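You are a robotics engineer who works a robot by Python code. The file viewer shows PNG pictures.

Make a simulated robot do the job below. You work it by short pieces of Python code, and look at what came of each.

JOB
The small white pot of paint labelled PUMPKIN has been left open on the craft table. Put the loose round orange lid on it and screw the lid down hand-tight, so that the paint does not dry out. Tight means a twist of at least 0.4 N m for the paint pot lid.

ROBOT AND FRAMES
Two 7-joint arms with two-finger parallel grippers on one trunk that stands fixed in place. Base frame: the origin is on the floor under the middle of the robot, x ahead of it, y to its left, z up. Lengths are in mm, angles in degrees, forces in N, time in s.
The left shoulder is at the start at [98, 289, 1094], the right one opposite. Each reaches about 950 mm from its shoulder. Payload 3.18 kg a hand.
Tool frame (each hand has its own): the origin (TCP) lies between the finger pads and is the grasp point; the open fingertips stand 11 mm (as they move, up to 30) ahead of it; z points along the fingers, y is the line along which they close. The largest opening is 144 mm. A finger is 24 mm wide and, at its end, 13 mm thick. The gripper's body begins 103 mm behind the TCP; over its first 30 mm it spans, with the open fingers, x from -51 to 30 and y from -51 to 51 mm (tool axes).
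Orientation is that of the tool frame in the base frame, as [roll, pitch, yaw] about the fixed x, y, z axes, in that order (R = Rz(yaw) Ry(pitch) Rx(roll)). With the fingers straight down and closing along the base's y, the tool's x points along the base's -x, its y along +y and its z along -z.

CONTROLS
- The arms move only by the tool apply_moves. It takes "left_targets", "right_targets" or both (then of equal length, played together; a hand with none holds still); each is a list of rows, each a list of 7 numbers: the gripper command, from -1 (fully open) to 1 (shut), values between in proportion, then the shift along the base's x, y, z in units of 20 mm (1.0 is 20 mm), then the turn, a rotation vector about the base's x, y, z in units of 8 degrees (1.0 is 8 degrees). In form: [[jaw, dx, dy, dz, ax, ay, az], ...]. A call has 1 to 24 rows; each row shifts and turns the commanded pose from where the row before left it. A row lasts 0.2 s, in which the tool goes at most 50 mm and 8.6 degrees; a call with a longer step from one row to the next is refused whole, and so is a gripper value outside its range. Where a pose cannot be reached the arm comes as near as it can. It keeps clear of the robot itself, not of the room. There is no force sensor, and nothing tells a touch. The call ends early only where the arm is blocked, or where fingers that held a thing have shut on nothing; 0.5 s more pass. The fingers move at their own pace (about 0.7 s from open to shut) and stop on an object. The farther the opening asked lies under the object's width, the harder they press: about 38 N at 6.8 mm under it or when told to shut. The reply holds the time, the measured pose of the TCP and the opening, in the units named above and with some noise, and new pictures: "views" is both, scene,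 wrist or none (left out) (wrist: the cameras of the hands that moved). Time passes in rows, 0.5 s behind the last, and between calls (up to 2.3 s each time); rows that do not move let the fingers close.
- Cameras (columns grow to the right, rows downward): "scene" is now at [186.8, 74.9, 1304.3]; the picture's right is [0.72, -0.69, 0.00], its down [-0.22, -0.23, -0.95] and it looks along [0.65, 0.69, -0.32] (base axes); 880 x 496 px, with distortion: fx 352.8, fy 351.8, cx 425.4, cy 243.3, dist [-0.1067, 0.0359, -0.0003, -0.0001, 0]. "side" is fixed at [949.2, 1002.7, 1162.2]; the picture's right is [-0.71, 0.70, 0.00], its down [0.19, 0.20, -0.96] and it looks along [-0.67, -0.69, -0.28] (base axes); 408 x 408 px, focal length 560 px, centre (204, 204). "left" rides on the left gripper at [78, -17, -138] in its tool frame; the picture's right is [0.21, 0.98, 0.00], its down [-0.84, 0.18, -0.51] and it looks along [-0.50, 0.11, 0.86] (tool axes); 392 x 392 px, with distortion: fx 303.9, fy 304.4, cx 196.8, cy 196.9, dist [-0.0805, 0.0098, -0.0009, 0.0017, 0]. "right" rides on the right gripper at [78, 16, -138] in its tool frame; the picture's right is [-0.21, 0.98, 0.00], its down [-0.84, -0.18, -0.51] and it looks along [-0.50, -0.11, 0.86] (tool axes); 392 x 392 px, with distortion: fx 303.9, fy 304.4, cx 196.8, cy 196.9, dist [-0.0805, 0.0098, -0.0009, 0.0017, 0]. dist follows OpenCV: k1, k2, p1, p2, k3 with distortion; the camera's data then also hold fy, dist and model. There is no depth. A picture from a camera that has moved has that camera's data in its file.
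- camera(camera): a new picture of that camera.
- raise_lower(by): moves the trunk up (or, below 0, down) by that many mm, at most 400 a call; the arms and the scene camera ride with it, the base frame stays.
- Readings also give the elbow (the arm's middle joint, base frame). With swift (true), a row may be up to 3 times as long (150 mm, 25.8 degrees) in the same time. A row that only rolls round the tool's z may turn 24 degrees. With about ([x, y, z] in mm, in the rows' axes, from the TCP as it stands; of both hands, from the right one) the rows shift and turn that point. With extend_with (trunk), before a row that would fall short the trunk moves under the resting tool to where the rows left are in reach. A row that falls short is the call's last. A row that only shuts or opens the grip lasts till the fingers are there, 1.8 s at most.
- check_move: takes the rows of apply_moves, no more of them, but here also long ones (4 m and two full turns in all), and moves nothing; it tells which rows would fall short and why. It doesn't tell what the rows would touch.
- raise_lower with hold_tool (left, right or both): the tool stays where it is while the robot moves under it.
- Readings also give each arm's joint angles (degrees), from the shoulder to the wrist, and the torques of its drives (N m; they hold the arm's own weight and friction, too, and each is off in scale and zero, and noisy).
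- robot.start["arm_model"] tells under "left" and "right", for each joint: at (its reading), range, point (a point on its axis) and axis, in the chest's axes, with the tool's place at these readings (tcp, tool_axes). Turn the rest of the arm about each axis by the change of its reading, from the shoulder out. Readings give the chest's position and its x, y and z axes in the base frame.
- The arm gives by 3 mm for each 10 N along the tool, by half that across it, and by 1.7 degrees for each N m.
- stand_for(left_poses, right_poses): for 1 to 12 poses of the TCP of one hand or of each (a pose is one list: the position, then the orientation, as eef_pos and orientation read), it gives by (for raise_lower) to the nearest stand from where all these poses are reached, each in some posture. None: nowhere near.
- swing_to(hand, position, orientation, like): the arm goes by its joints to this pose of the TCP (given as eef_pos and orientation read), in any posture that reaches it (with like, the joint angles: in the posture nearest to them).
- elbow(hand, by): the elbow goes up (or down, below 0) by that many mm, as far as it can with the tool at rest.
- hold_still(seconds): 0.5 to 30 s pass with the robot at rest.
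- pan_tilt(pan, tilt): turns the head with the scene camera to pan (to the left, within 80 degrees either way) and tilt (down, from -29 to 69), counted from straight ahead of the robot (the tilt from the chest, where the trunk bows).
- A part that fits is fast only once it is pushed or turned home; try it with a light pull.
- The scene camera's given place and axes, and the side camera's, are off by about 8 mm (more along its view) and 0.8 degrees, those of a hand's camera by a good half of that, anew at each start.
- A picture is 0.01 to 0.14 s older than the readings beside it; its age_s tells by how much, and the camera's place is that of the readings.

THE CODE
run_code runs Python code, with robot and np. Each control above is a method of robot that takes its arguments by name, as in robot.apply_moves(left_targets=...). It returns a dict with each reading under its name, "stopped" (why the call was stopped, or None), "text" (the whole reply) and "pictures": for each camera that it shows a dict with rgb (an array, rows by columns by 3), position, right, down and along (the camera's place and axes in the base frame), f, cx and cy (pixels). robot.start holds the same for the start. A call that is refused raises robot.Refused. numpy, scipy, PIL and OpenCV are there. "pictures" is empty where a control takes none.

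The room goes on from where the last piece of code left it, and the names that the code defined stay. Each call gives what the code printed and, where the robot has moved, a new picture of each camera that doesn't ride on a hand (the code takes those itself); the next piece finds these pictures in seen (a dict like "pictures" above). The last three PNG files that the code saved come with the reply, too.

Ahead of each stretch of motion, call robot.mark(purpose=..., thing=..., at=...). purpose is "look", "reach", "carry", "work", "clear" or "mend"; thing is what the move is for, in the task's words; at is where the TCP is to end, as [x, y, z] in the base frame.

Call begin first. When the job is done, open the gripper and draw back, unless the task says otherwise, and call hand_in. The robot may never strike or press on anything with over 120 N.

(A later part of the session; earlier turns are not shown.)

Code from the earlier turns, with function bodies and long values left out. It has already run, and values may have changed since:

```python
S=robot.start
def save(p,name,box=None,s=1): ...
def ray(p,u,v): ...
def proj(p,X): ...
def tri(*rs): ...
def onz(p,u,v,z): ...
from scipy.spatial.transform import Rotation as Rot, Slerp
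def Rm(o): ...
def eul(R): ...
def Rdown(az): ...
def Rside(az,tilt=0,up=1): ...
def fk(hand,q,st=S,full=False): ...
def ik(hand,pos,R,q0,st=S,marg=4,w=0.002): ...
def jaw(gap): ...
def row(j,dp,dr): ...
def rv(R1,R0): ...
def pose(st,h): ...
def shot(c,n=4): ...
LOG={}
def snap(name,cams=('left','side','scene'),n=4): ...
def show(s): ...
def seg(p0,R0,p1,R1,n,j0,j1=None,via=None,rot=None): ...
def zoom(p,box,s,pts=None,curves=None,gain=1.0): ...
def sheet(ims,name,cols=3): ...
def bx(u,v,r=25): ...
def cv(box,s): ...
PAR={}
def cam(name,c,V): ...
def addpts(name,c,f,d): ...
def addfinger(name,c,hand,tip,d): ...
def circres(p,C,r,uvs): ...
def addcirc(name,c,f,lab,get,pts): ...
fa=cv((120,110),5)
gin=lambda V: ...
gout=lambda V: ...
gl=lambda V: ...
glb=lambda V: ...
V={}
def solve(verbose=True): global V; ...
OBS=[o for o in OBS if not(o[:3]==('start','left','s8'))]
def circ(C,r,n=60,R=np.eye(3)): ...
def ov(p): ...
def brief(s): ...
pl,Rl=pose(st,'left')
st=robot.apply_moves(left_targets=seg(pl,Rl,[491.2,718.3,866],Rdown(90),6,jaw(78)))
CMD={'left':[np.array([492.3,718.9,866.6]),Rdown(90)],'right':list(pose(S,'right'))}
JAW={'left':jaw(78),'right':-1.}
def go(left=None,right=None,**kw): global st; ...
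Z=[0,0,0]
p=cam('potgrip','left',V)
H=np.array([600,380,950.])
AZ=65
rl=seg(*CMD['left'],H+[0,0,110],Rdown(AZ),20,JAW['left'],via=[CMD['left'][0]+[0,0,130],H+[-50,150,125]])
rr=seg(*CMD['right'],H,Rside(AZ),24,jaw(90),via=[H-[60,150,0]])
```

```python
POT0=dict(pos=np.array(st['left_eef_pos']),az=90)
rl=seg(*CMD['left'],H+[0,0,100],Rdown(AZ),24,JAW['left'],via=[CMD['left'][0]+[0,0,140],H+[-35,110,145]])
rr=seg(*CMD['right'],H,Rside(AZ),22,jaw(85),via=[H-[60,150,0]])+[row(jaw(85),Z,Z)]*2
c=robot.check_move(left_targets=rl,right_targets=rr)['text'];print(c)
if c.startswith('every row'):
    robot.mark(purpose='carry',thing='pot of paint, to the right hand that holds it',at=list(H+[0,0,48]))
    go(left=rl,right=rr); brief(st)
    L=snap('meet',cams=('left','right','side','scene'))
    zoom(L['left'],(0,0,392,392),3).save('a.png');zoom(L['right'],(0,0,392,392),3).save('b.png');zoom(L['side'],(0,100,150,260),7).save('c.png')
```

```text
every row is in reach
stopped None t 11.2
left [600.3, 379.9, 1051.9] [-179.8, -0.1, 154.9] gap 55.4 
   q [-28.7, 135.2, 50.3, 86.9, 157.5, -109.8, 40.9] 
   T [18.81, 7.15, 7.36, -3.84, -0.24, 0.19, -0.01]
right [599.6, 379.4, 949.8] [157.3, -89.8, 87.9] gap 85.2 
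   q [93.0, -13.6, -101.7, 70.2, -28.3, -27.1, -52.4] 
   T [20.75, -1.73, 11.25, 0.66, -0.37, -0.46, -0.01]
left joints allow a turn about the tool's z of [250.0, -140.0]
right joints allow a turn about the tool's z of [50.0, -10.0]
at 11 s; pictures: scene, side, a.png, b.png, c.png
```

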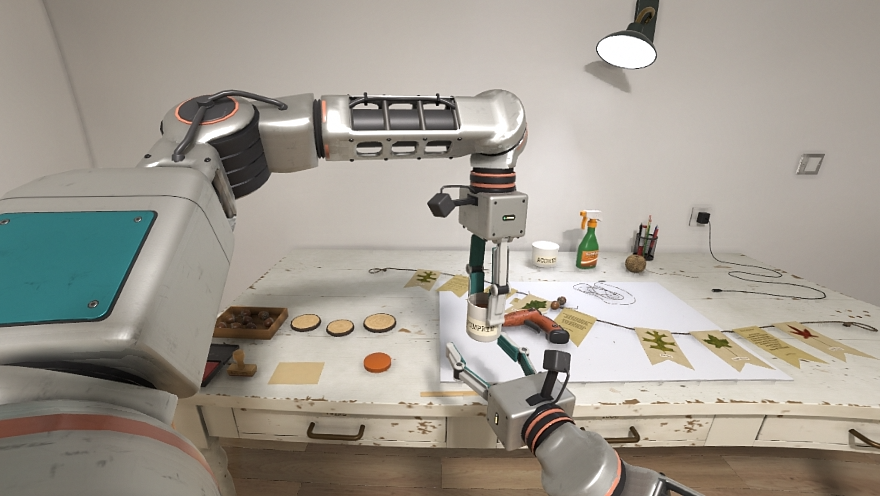

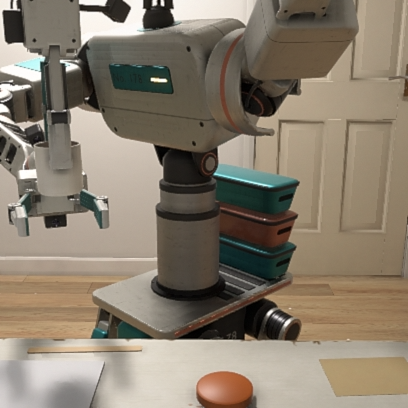

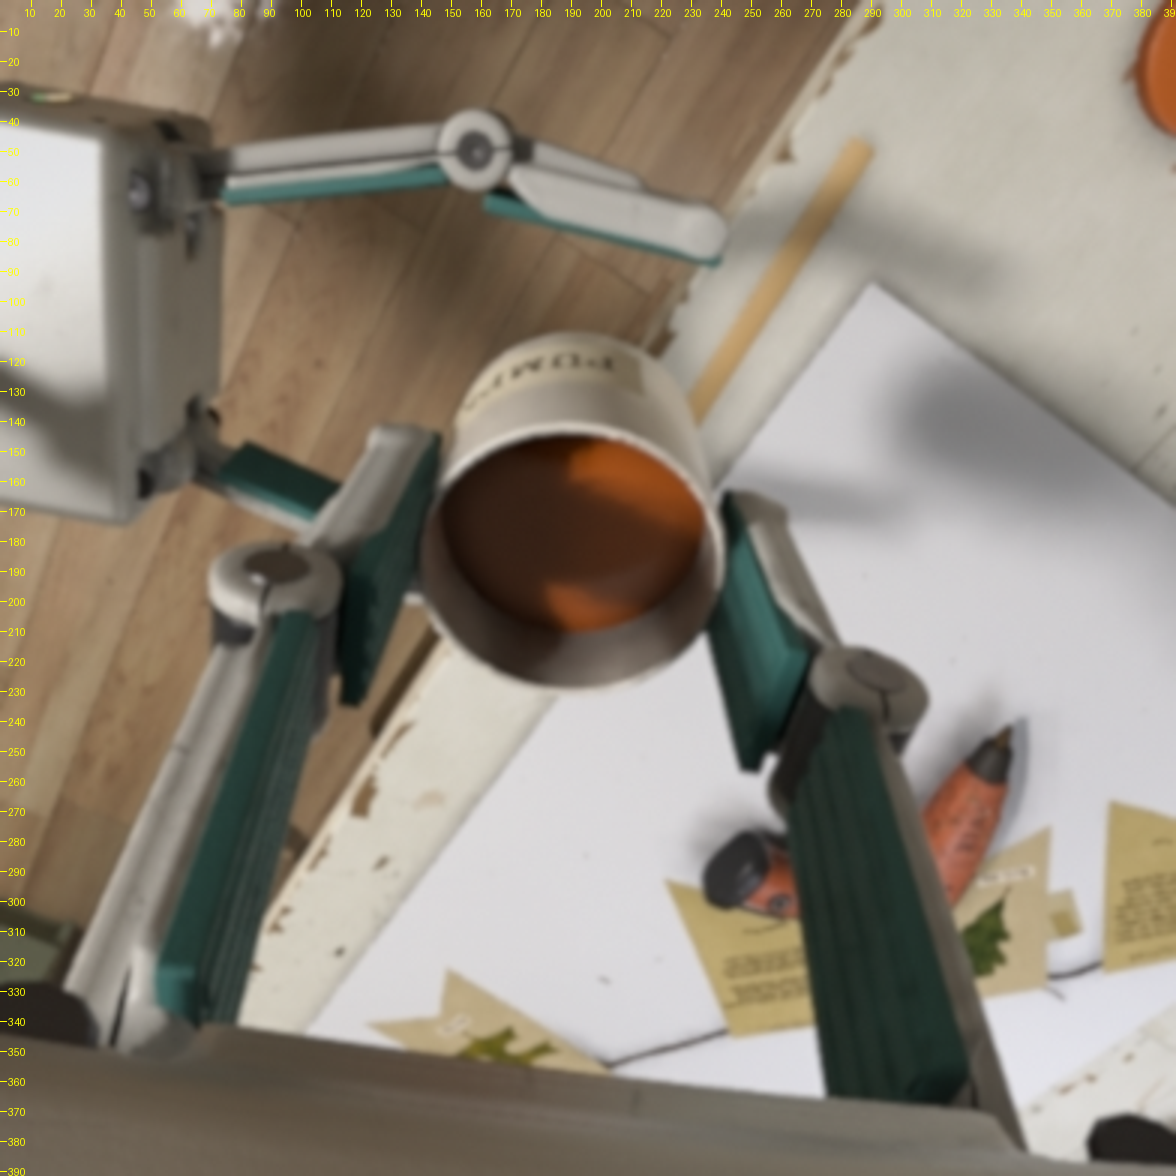

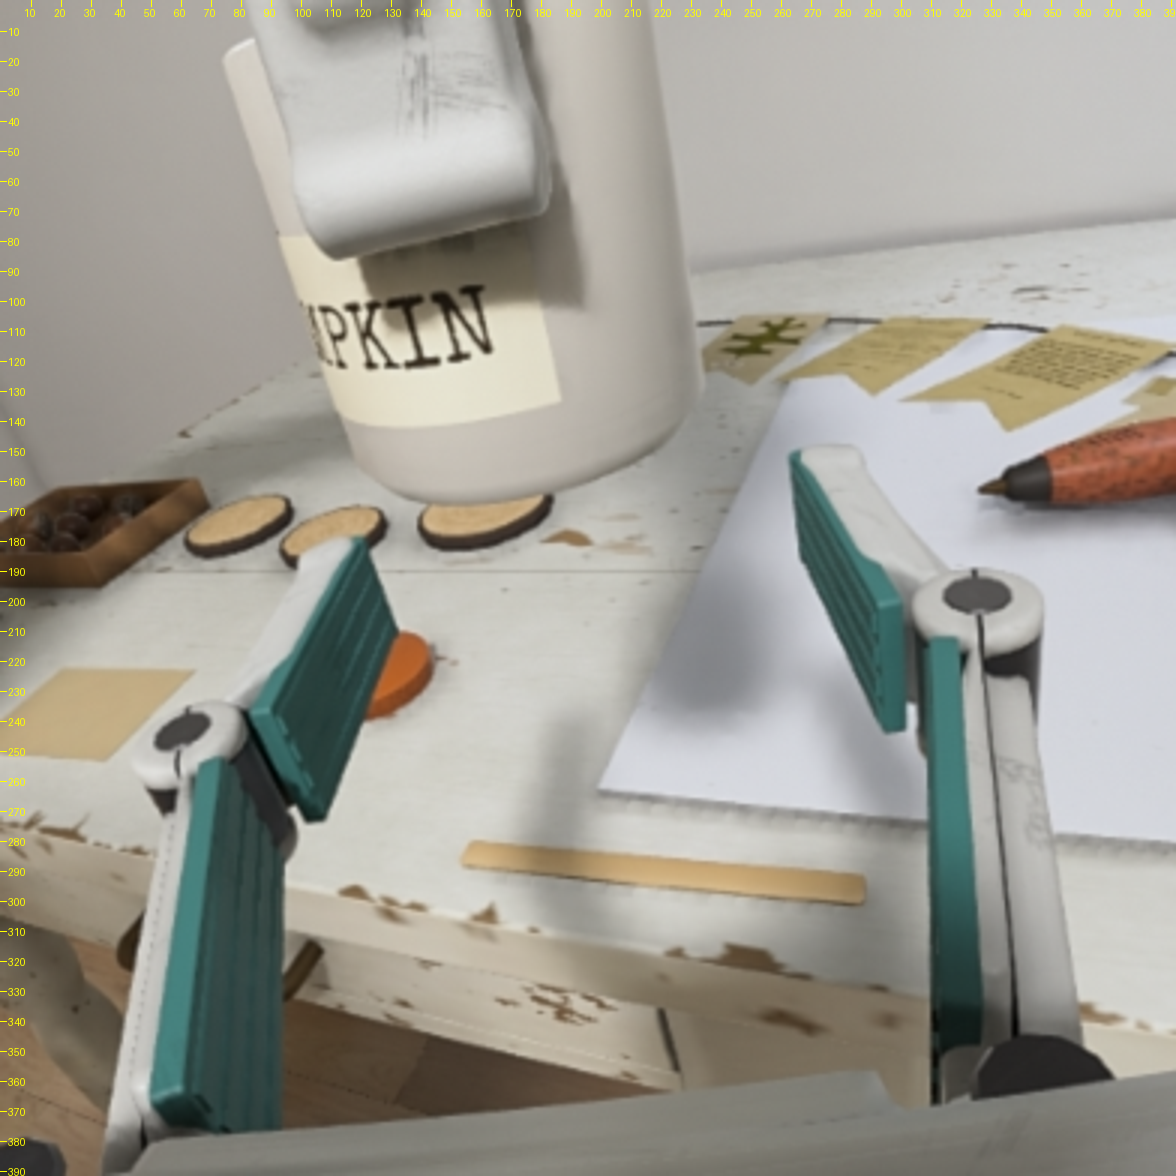

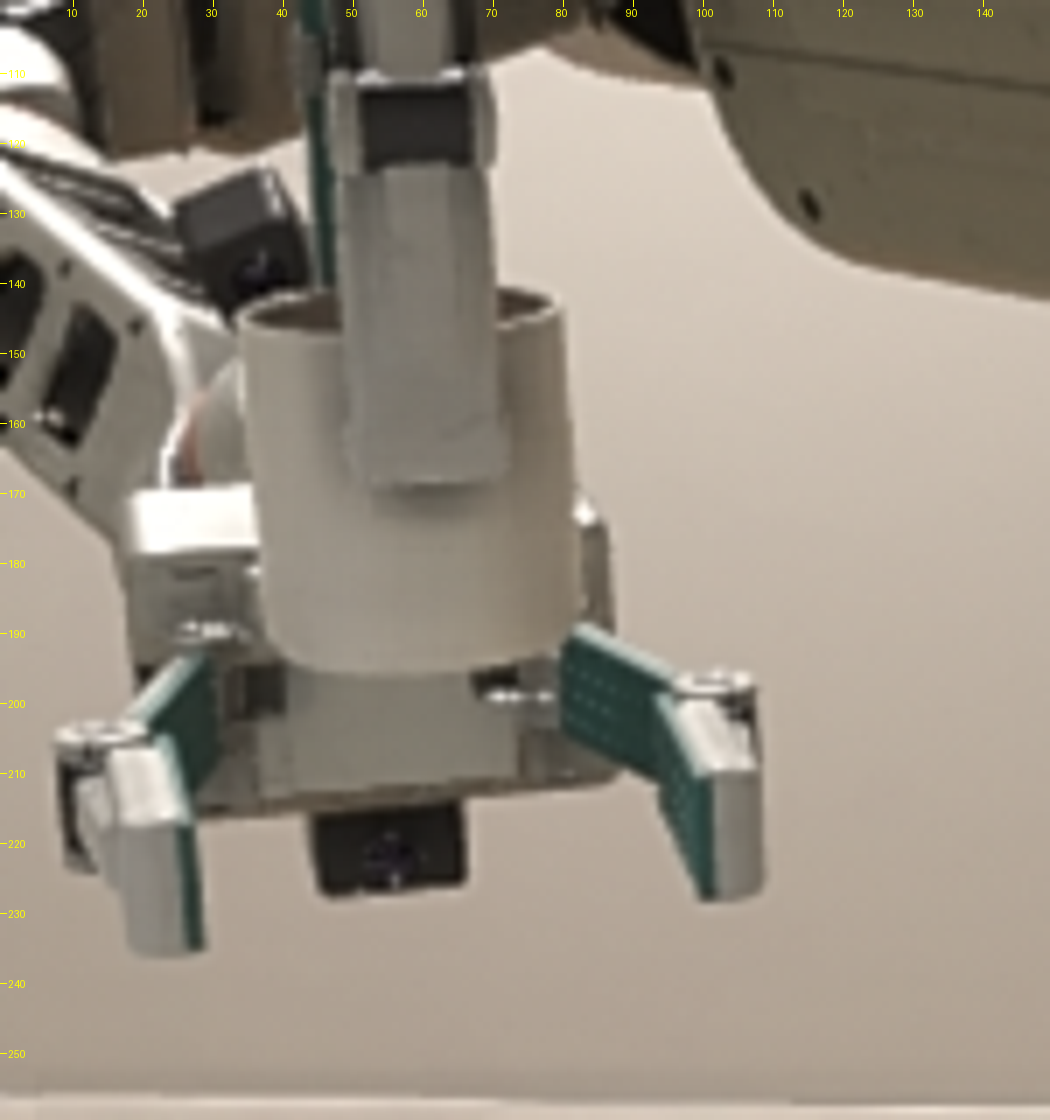

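```python
f3=cv((0,0),3)
PAR['tip85']=[np.array([27.5]),1.5];PAR['tip78']=[np.array([28.3]),1.5]
addfinger('meet','right','right','tip85',{(1,-1):f3(363,536),(-1,-1):f3(399,631),(1,1):f3(788,451)})
addpts('meet','right',f3,dict(c1=(107,760),c3=(62,669),stick=(466,854),s8=(452,659),s1=(526,608),s6=(488,457)))
addpts('atpot','left',f3,dict(c1=(379,131),c3=(1006,113),s1=(340,873),chip=(445,958),s9=(1170,305)))
addfinger('atpot','left','left','tip78',{(1,-1):f3(380,425),(-1,-1):f3(369,534),(1,1):f3(783,505),(-1,1):f3(747,604)})
f6=cv((250,270),6)
addfinger('atpot','side','left','tip78',{(-1,-1):f6(260,515),(-1,1):f6(651,702)})
f7=cv((0,100),7)
addfinger('meet','side','right','tip85',{(-1,1):f7(206,951),(1,1):f7(193,823),(-1,-1):f7(700,901),(1,-1):f7(696,773)})
addpts('meet','left',f3,dict(stick=(862,144),s8=(1130,74)))
solve()
Pl,Rl=pose(st,'left'); top=Pl+Rl@np.array([0,0,8.]); 
def cyl(p,top,r,h,R=np.eye(3)): return [proj(p,circ(top-R[:,2]*k,r,90,R)) for k in (0,h/2,h)]
ims=[]
for c,box,s in(('right',(60,0,260,200),4),('side',(20,125,100,205),10),('left',(120,90,280,250),5),('scene',(445,275,525,355),10)):
    p=cam('meet',c,V);ims.append(zoom(p,box,s,curves=cyl(p,top,28,60)))
sheet(ims,'a.png',2)
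```

```text
rms 4.980897062091922
p_left [2.78, 0.89, 2.18] +- [0.33, 0.38, 0.63]
r_left [0.39, 0.24, 0.15] +- [0.08, 0.08, 0.08]
p_right [2.53, -2.14, -4.43] +- [0.55, 0.98, 1.32]
r_right [0.41, -0.1, -0.26] +- [0.17, 0.13, 0.17]
p_side [-5.14, -1.11, 2.32] +- [1.55, 1.63, 0.95]
r_side [0.16, 0.0, -0.19] +- [0.13, 0.12, 0.11]
p_scene [-0.76, -0.39, 11.83] +- [2.32, 2.2, 1.9]
r_scene [0.27, -0.21, 0.07] +- [0.14, 0.15, 0.14]
zt [798.27] +- [0.67]
fw [11.98] +- [0.12]
tip144 [10.82] +- [0.5]
tip95 [26.0] +- [0.59]
pot [491.42, 718.5, 858.91] +- [0.3, 0.25, 0.63]
potr [26.27, 28.11] +- [0.18, 0.24]
lid [565.4, 636.08, 807.74] +- [0.43, 0.45, 0.64]
lidr [30.72] +- [0.24]
gapoff [0.94] +- [0.19]
stick [570.22, 498.71, 799.38] +- [0.43, 0.55, 0.66]
disc1 [672.07, 771.27, 805.76] +- [1.67, 0.91, 1.82]
tip85 [25.37] +- [1.08]
tip78 [28.93] +- [0.61]
  big prepot left in [-0.3  2.  -1.2  0.6 -0.6  0.5]
  big start left s8 [-0.3 -2. ]
  big meet right s8 [0.5 5.5]
  big meet right s1 [-13.6 -10.8]
  big meet right s6 [34.6 -1.1]
  big atpot left f1-1 [3.9 0.1]
  big atpot left f-1-1 [3.4 0.6]
  big atpot left f11 [ 2.7 -0.3]
  big atpot left f-11 [3.  0.5]
  big meet left s8 [25.1 60.8]
at 11 s; pictures: a.png
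```

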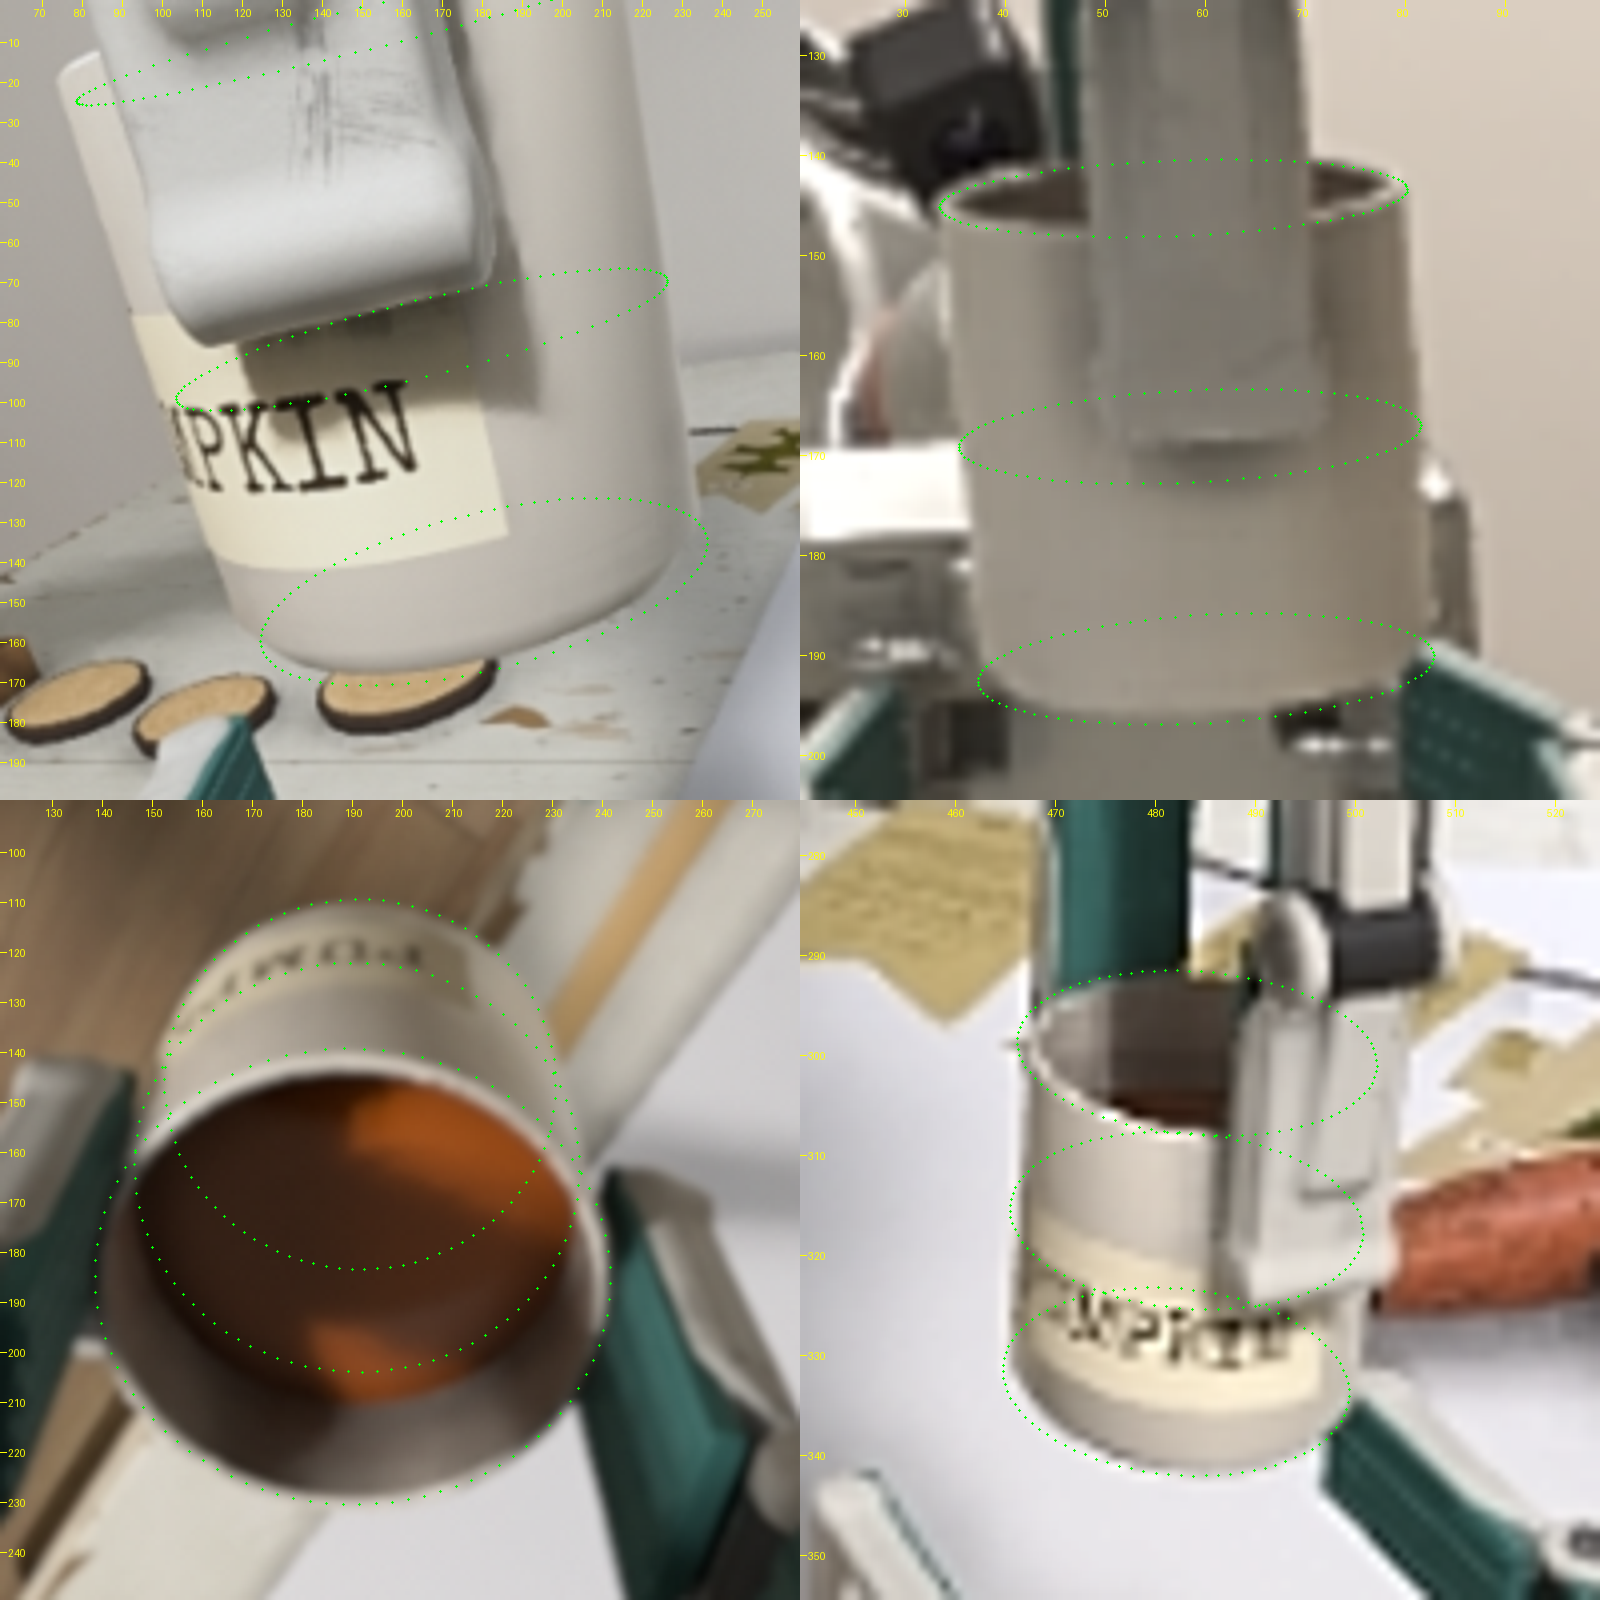

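```python
OBS=[o for o in OBS if o[:3] not in (('meet','right','s1'),('meet','right','s6'),('meet','left','s8'),('meet','right','s8'))]
rl=seg(*CMD['left'],CMD['left'][0]+[-.4,-.3,-52.5],Rdown(AZ),5,JAW['left'])+[row(JAW['left'],Z,Z)]*4
rr=[row(jaw(g),Z,Z) for g in (85,85,85,85,76,66,49,49,49)]
go(left=rl,right=rr); brief(st)
L=snap('hand',cams=('left','right','side','scene'))
zoom(L['left'],(0,0,392,392),3).save('a.png');zoom(L['right'],(0,0,392,392),3).save('b.png');zoom(L['side'],(0,130,130,260),7).save('c.png')
```

```text
stopped None t 14.1
left [598.9, 378.1, 997.2] [-179.8, -0.1, 154.9] gap 55.4 
   q [-33.0, 132.7, 50.5, 91.7, 150.2, -102.9, 40.3] 
   T [19.07, 7.56, 6.91, -3.14, -0.19, 0.1, 0.15]
right [600.2, 380.3, 950.3] [174.0, -89.8, 71.2] gap 54.3 
   q [93.0, -13.7, -101.7, 70.1, -28.3, -26.9, -52.4] 
   T [22.88, -2.46, 12.22, 0.88, -0.26, -0.86, -0.04]
left joints allow a turn about the tool's z of [240.0, -150.0]
right joints allow a turn about the tool's z of [50.0, -10.0]
at 14 s; pictures: scene, side, a.png, b.png, c.png
```

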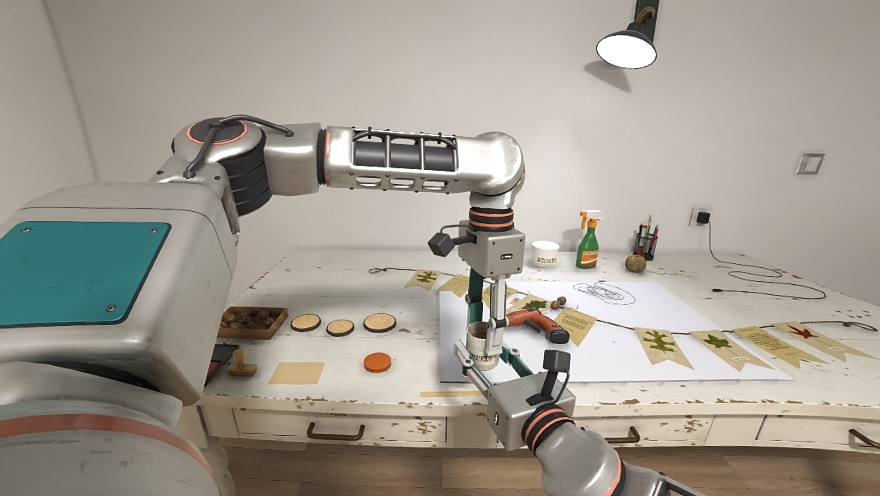

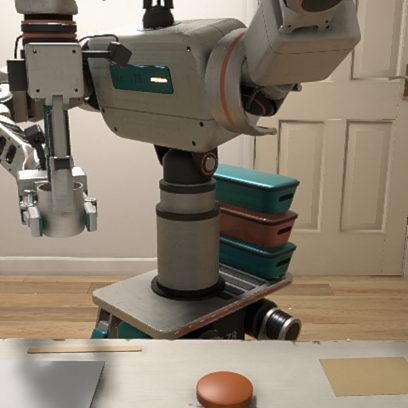

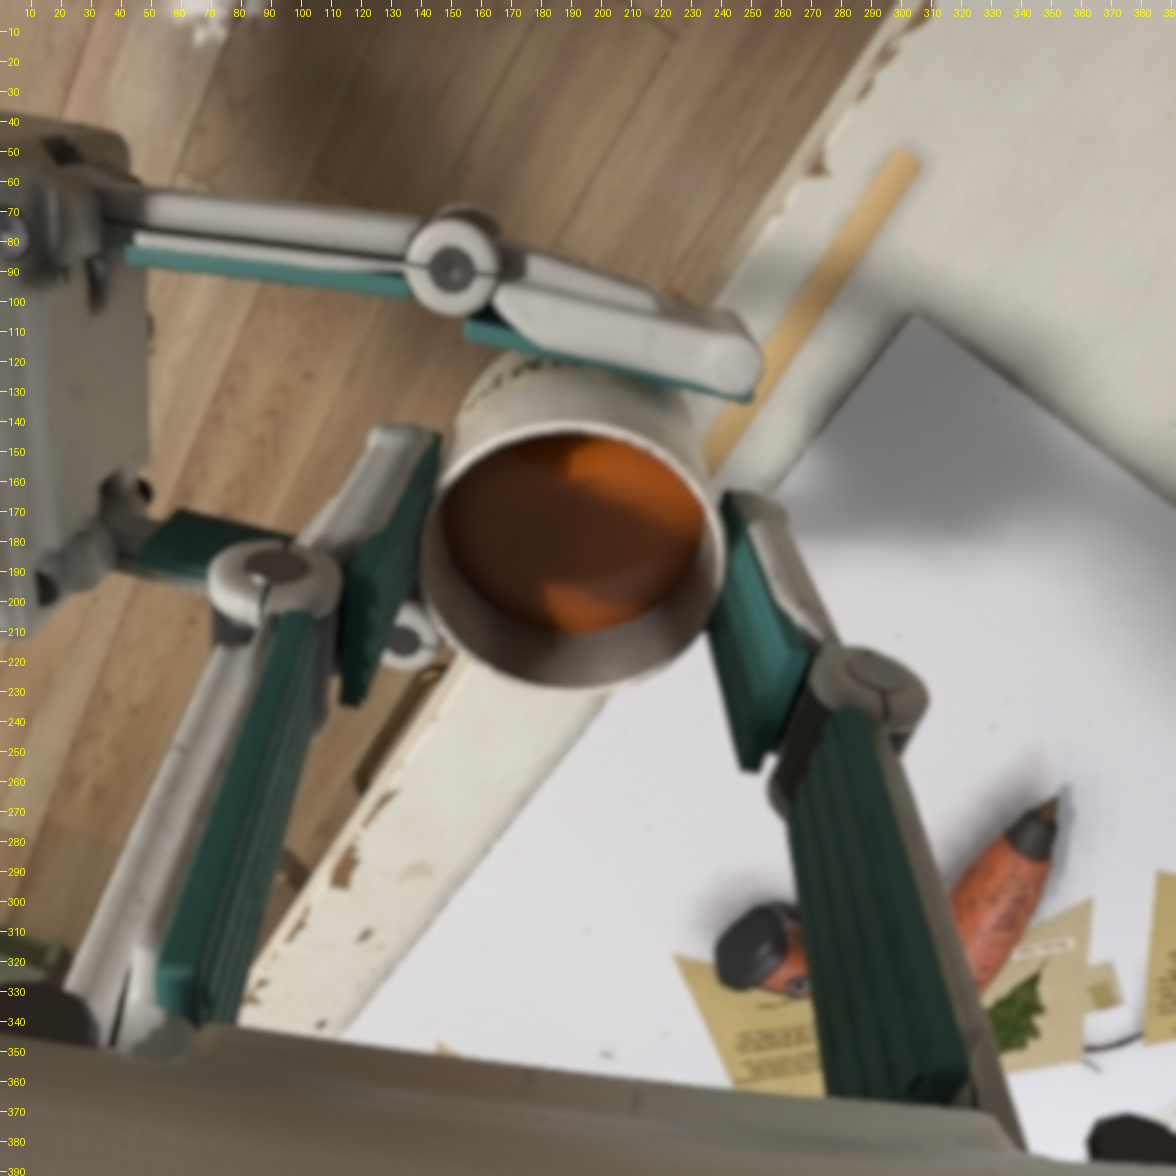

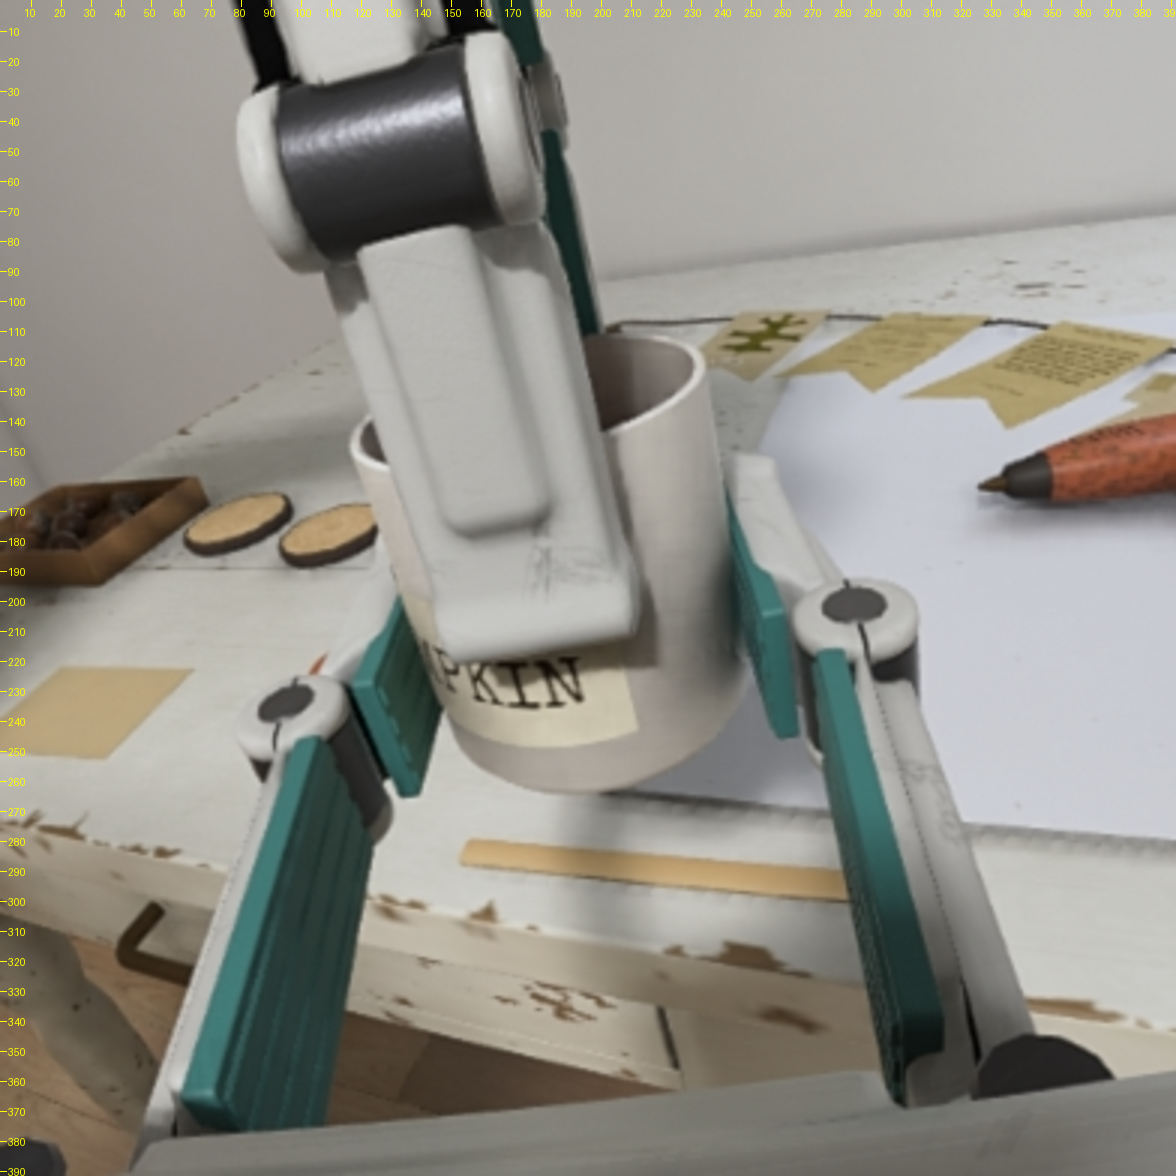

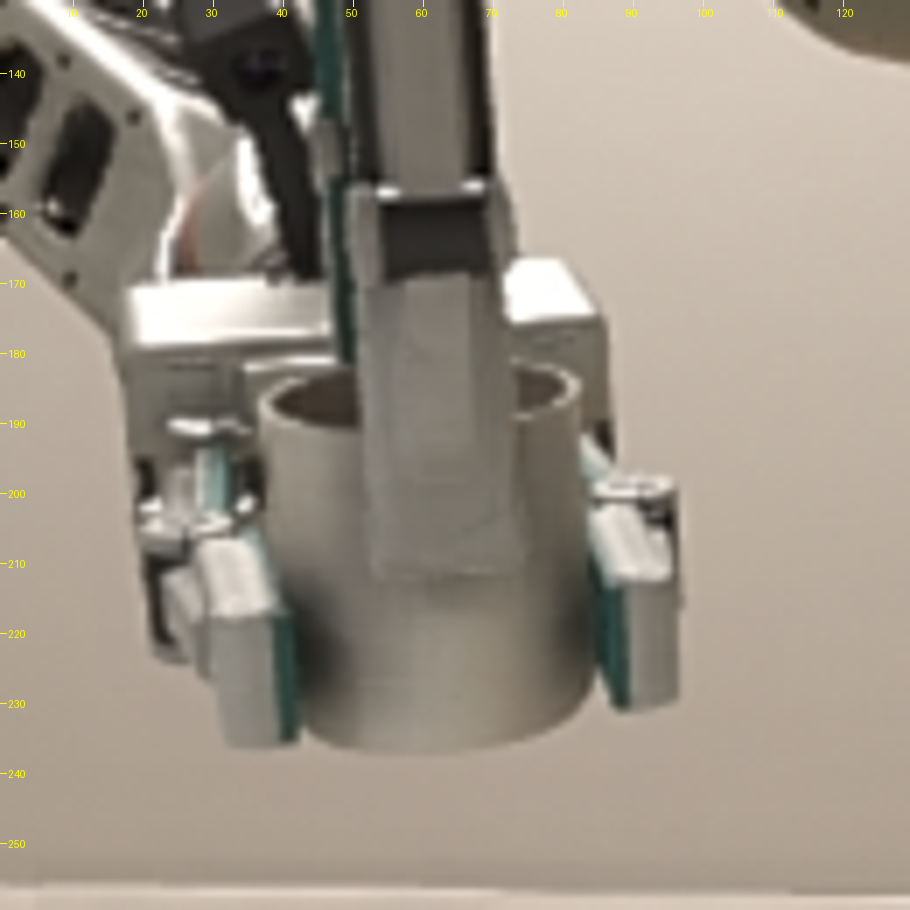

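```python
AZL=183
tgt=np.array([565.5,636,868.])
rl=[row(jaw(70),Z,Z),row(jaw(84),[0,0,2],Z),row(jaw(84),[0,0,10],Z),row(jaw(84),[0,0,16],Z)]
p0=CMD['left'][0]+[0,0,28]
rl+=seg(p0,Rdown(AZ),tgt,Rdown(AZL),20,jaw(84),via=[p0+[0,10,100],tgt+[0,0,190]])
a=np.array(rl);print(CMD['left'][0]+20*np.cumsum(a[:,1:4],0),a[:,6].max()*8)
c=robot.check_move(left_targets=rl)['text'];print(c)
if c.startswith('every row'):
    robot.mark(purpose='reach',thing='orange lid',at=[565.5,636,830])
    go(left=rl); brief(st)
    L=snap('prelid',cams=('left','right','side','scene'))
    p=cam('prelid','left',V)
    zoom(p,(0,0,392,392),3,curves=ov(p)[2:],pts=[proj(p,np.r_[V[k],V['zt']])[0] for k in V if k[0] in 'sc' and len(V[k])==2]).save('a.png');zoom(L['right'],(90,80,290,280),6).save('b.png');zoom(L['side'],(150,270,300,408),7).save('c.png')
```

```text
[[ 599.6  379.7  997.5]
 [ 599.6  379.7  999.5]
 [ 599.6  379.7 1009.5]
 [ 599.6  379.7 1025.5]
 [ 599.6  380.7 1031.7]
 [ 599.3  383.  1039.5]
 [ 598.9  387.5 1048. ]
 [ 598.   394.9 1056.5]
 [ 596.6  405.9 1063.8]
 [ 594.7  420.8 1069.1]
 [ 592.2  439.5 1071.5]
 [ 589.3  461.5 1070.3]
 [ 586.   485.9 1065. ]
 [ 582.5  511.6 1055.5]
 [ 579.1  537.1 1042. ]
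 [ 575.8  561.2 1024.8]
 [ 572.9  582.5 1004.7]
 [ 570.4  600.4  982.6]
 [ 568.5  614.3  959.6]
 [ 567.1  624.2  936.8]
 [ 566.2  630.6  915.2]
 [ 565.8  634.1  896.1]
 [ 565.5  635.7  880.1]
 [ 565.5  636.   868. ]] 8.064261734292863
every row is in reach
stopped None t 19.8
left [565.4, 635.7, 867.4] [180.0, -0.1, -87.2] gap 84.1 
   q [-27.8, 119.4, 18.8, 78.1, 142.6, -84.2, 115.7] 
   T [16.54, 14.02, 6.33, -3.36, -0.15, 0.15, 0.01]
right [600.1, 380.3, 950.1] [167.2, -89.5, 78.0] gap 54.3 
   q [93.1, -13.7, -101.7, 70.1, -28.2, -26.9, -52.5] 
   T [21.55, -1.95, 12.29, 0.78, -0.53, -0.63, -0.04]
left joints allow a turn about the tool's z of [300.0, -70.0]
at 20 s; pictures: scene, side, a.png, b.png, c.png
```

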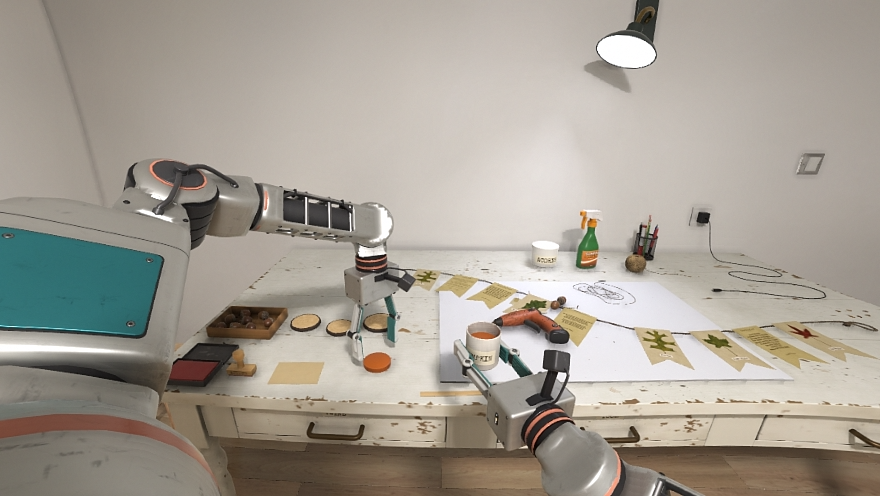

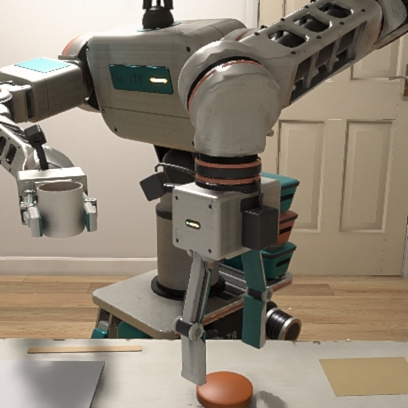

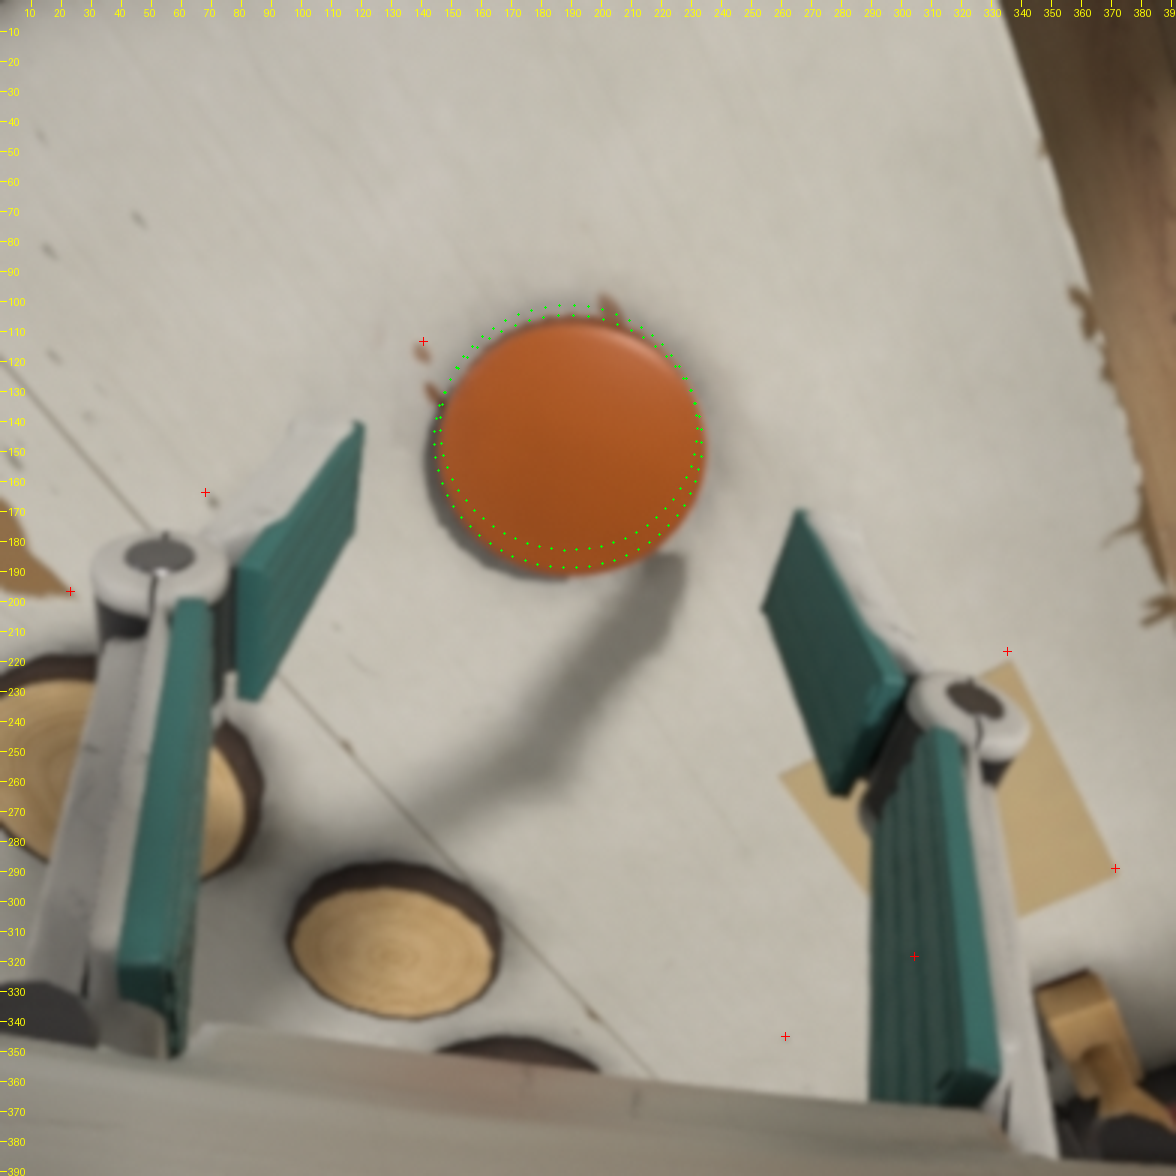

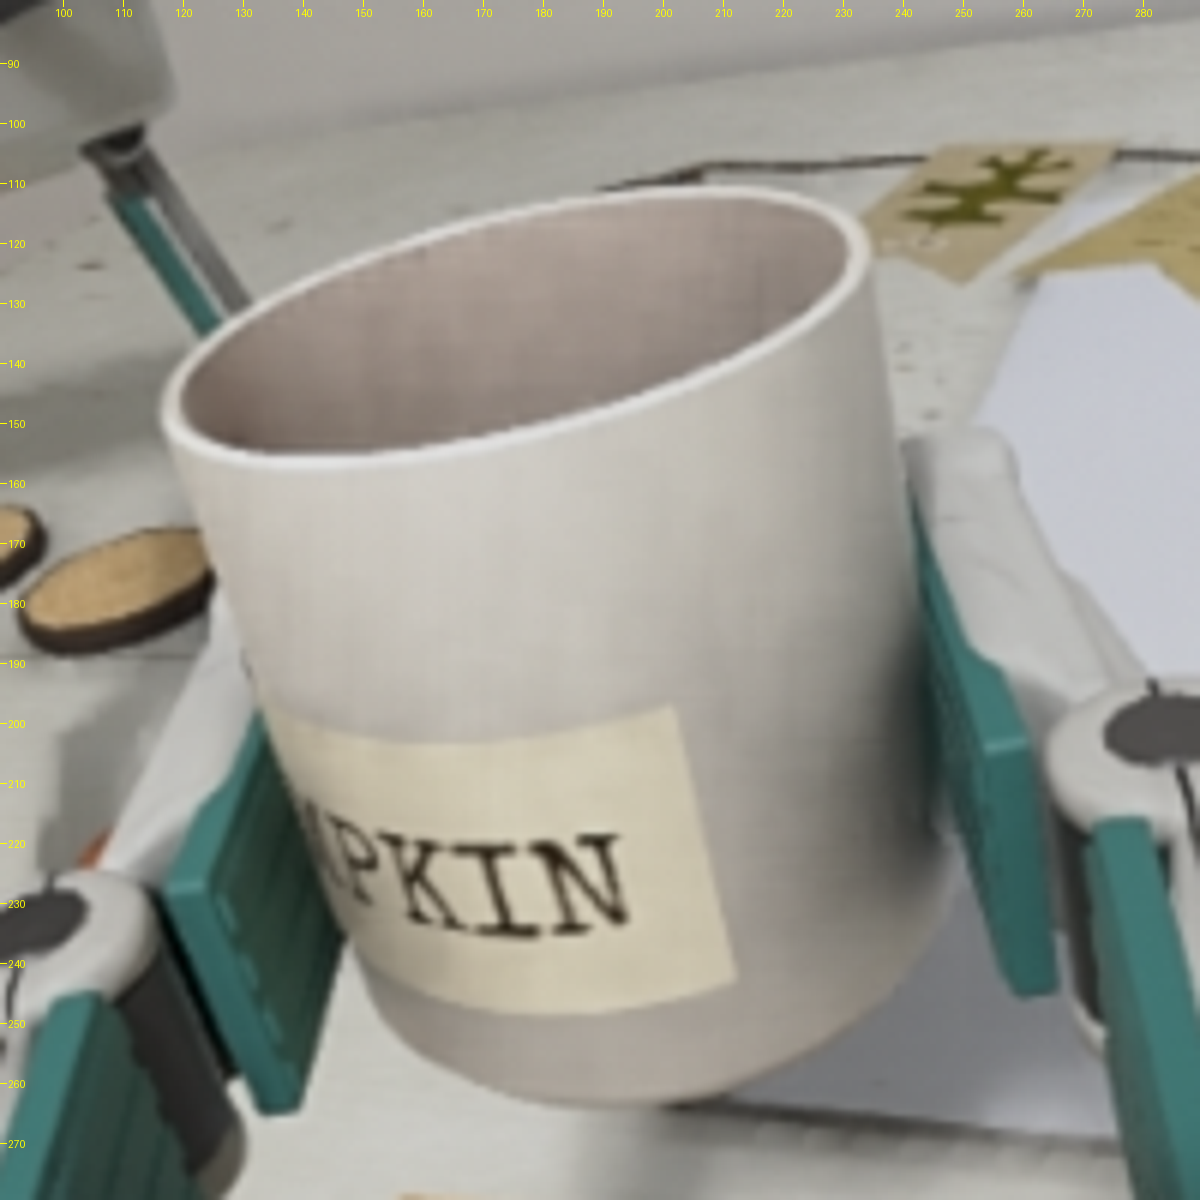

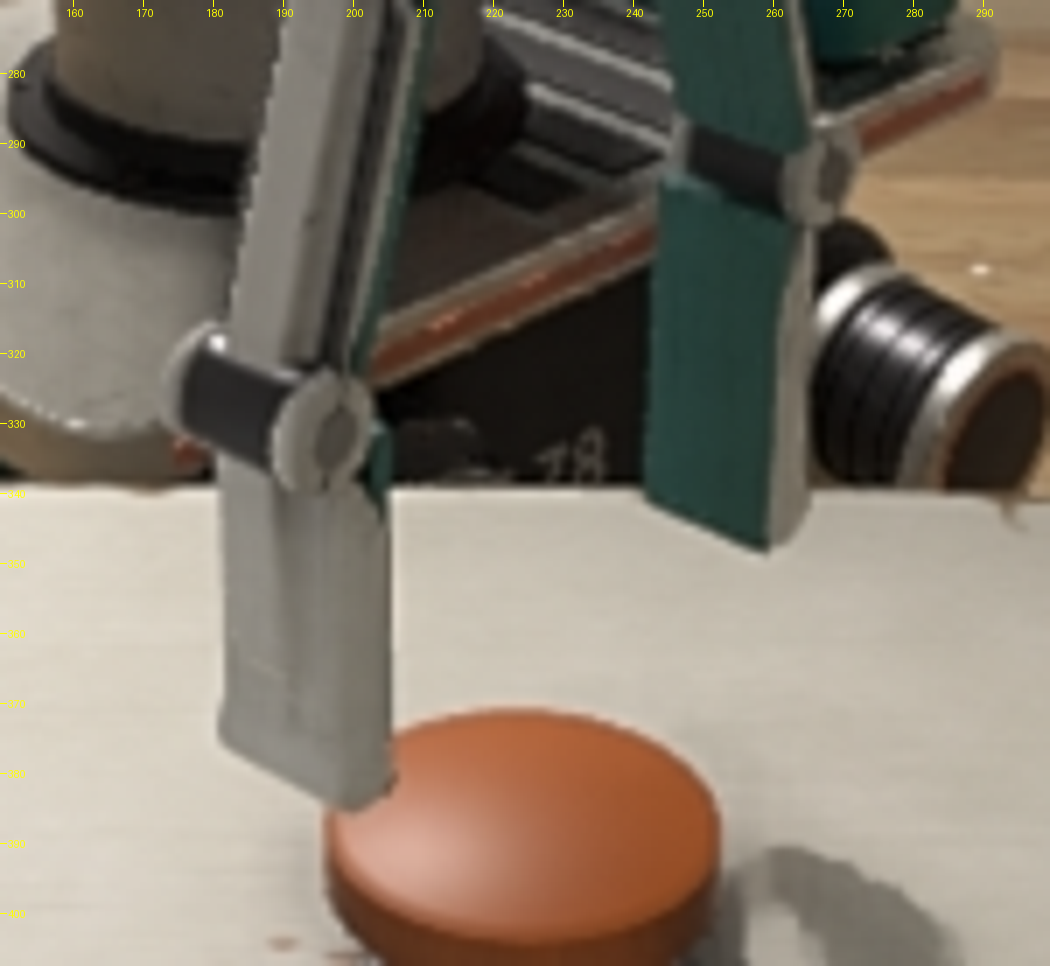

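```python
def cam(name,c,V):
    p=dict(LOG[name][c]); M=np.stack([p['right'],p['down'],p['along']],1)
    U,_,Vt=np.linalg.svd(M);M=U@Vt
    p['position']=p['position']+M@V['p_'+c]; M=M@Rot.from_rotvec(np.radians(V['r_'+c])).as_matrix()
    p['right'],p['down'],p['along']=M.T; return p
# camera place in tool frame by view (is the pose at picture time the pose read?)
for n in LOG:
    s=LOG[n]['st'];P0,R0=pose(s,'left');p=LOG[n]['left']
    print(n,R0.T@(p['position']-P0),np.round(R0.T@p['along'],4).tolist())
r=robot.camera(camera='left');print(r.keys(),r['text'])
```

```text
start [  79.   -16.1 -138.9] [-0.4956, 0.1042, 0.8623]
prepot [  79.1  -16.3 -138.5] [-0.4954, 0.1069, 0.862]
atpot [  79.2  -18.3 -138. ] [-0.4969, 0.1069, 0.8611]
potgrip [  78.5  -15.8 -138.1] [-0.4936, 0.1085, 0.8629]
meet [  79.4  -16.8 -138.5] [-0.4976, 0.1065, 0.8609]
hand [  79.1  -15.  -140.1] [-0.4971, 0.1076, 0.861]
prelid [  76.6  -15.1 -139.2] [-0.4954, 0.1074, 0.862]
dict_keys(['stopped', 'text', 'taken', 'pictures']) taken
at 20 s; pictures: none, as the robot has not moved
```

```python
P0,R0=pose(st,'left')
for i in range(6):
    p=robot.camera(camera='left')['pictures']['left'];print(p['position'],R0.T@(p['position']-P0),np.round(p['along'],4).tolist())
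print(LOG['prelid']['left']['position'])
for n in ('meet','hand','prelid'):
    s=LOG[n]['st'];P0,R0=pose(s,'right');p=LOG[n]['right']
    print(n,R0.T@(p['position']-P0),np.round(R0.T@p['along'],4).tolist(),p['position'])
for n in LOG: print(n,LOG[n]['scene']['position'],LOG[n]['st']['chest position'])
print(st['text'])
```

```text
[ 584.2  560.2 1006.7] [  76.6  -15.1 -139.2] [-0.1314, 0.4881, -0.8629]
[ 584.2  560.2 1006.7] [  76.6  -15.1 -139.2] [-0.1314, 0.4881, -0.8629]
[ 584.2  560.2 1006.7] [  76.6  -15.1 -139.2] [-0.1314, 0.4881, -0.8629]
[ 584.2  560.2 1006.7] [  76.6  -15.1 -139.2] [-0.1314, 0.4881, -0.8629]
[ 584.2  560.2 1006.7] [  76.6  -15.1 -139.2] [-0.1314, 0.4881, -0.8629]
[ 584.2  560.2 1006.7] [  76.6  -15.1 -139.2] [-0.1314, 0.4881, -0.8629]
[ 584.2  560.2 1006.7]
meet [  80.5   16.2 -139.1] [-0.498, -0.1028, 0.861] [ 556.   246.6 1030.8]
hand [  79.8   15.8 -138.7] [-0.5, -0.1065, 0.8596] [ 556.4  248.  1030.6]
prelid [  79.    15.9 -139.1] [-0.4948, -0.1071, 0.8625] [ 556.3  248.  1030.3]
start [ 186.8   74.9 1304.3] [78.6, -0.0, 1098.3]
prepot [ 186.2   74.7 1305. ] [78.9, 0.2, 1099.0]
atpot [ 186.2   74.7 1304.9] [78.9, 0.2, 1098.9]
potgrip [ 186.2   74.8 1304.9] [78.9, 0.3, 1098.9]
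meet [ 186.9   74.8 1304. ] [80.0, 0.6, 1097.6]
hand [ 186.9   74.9 1304.2] [80.1, 0.7, 1097.8]
prelid [ 187.4   74.9 1303.6] [80.4, 0.6, 1097.2]
clock: 19.8
left_eef_pos: [565.4, 635.7, 867.4]
left_orientation: [180.0, -0.1, -87.2]
left_finger_gap: 84.1
left_joint angles: [-27.8, 119.4, 18.8, 78.1, 142.6, -84.2, 115.7]
left_joint torques: [16.54, 14.02, 6.33, -3.36, -0.15, 0.15, 0.01]
left_elbow: [244.9, 600.9, 1213.4]
right_eef_pos: [600.1, 380.3, 950.1]
right_orientation: [167.2, -89.5, 78.0]
right_finger_gap: 54.3
right_joint angles: [93.1, -13.7, -101.7, 70.1, -28.2, -26.9, -52.5]
right_joint torques: [21.55, -1.95, 12.29, 0.78, -0.53, -0.63, -0.04]
right_elbow: [439.0, -172.4, 1024.0]
left joints allow a turn about the tool's z of: [300.0, -70.0]
trunk travel left (down, up): [-178.0, 192.0]
chest position: [80.4, 0.6, 1097.2]
chest axes: [[0.9727, 0.0, -0.2321], [0.0, 1.0, 0.0], [0.2321, 0.0, 0.9727]]
head pan, tilt: [46.4, 18.6]
at 20 s; pictures: none, as the robot has not moved
```

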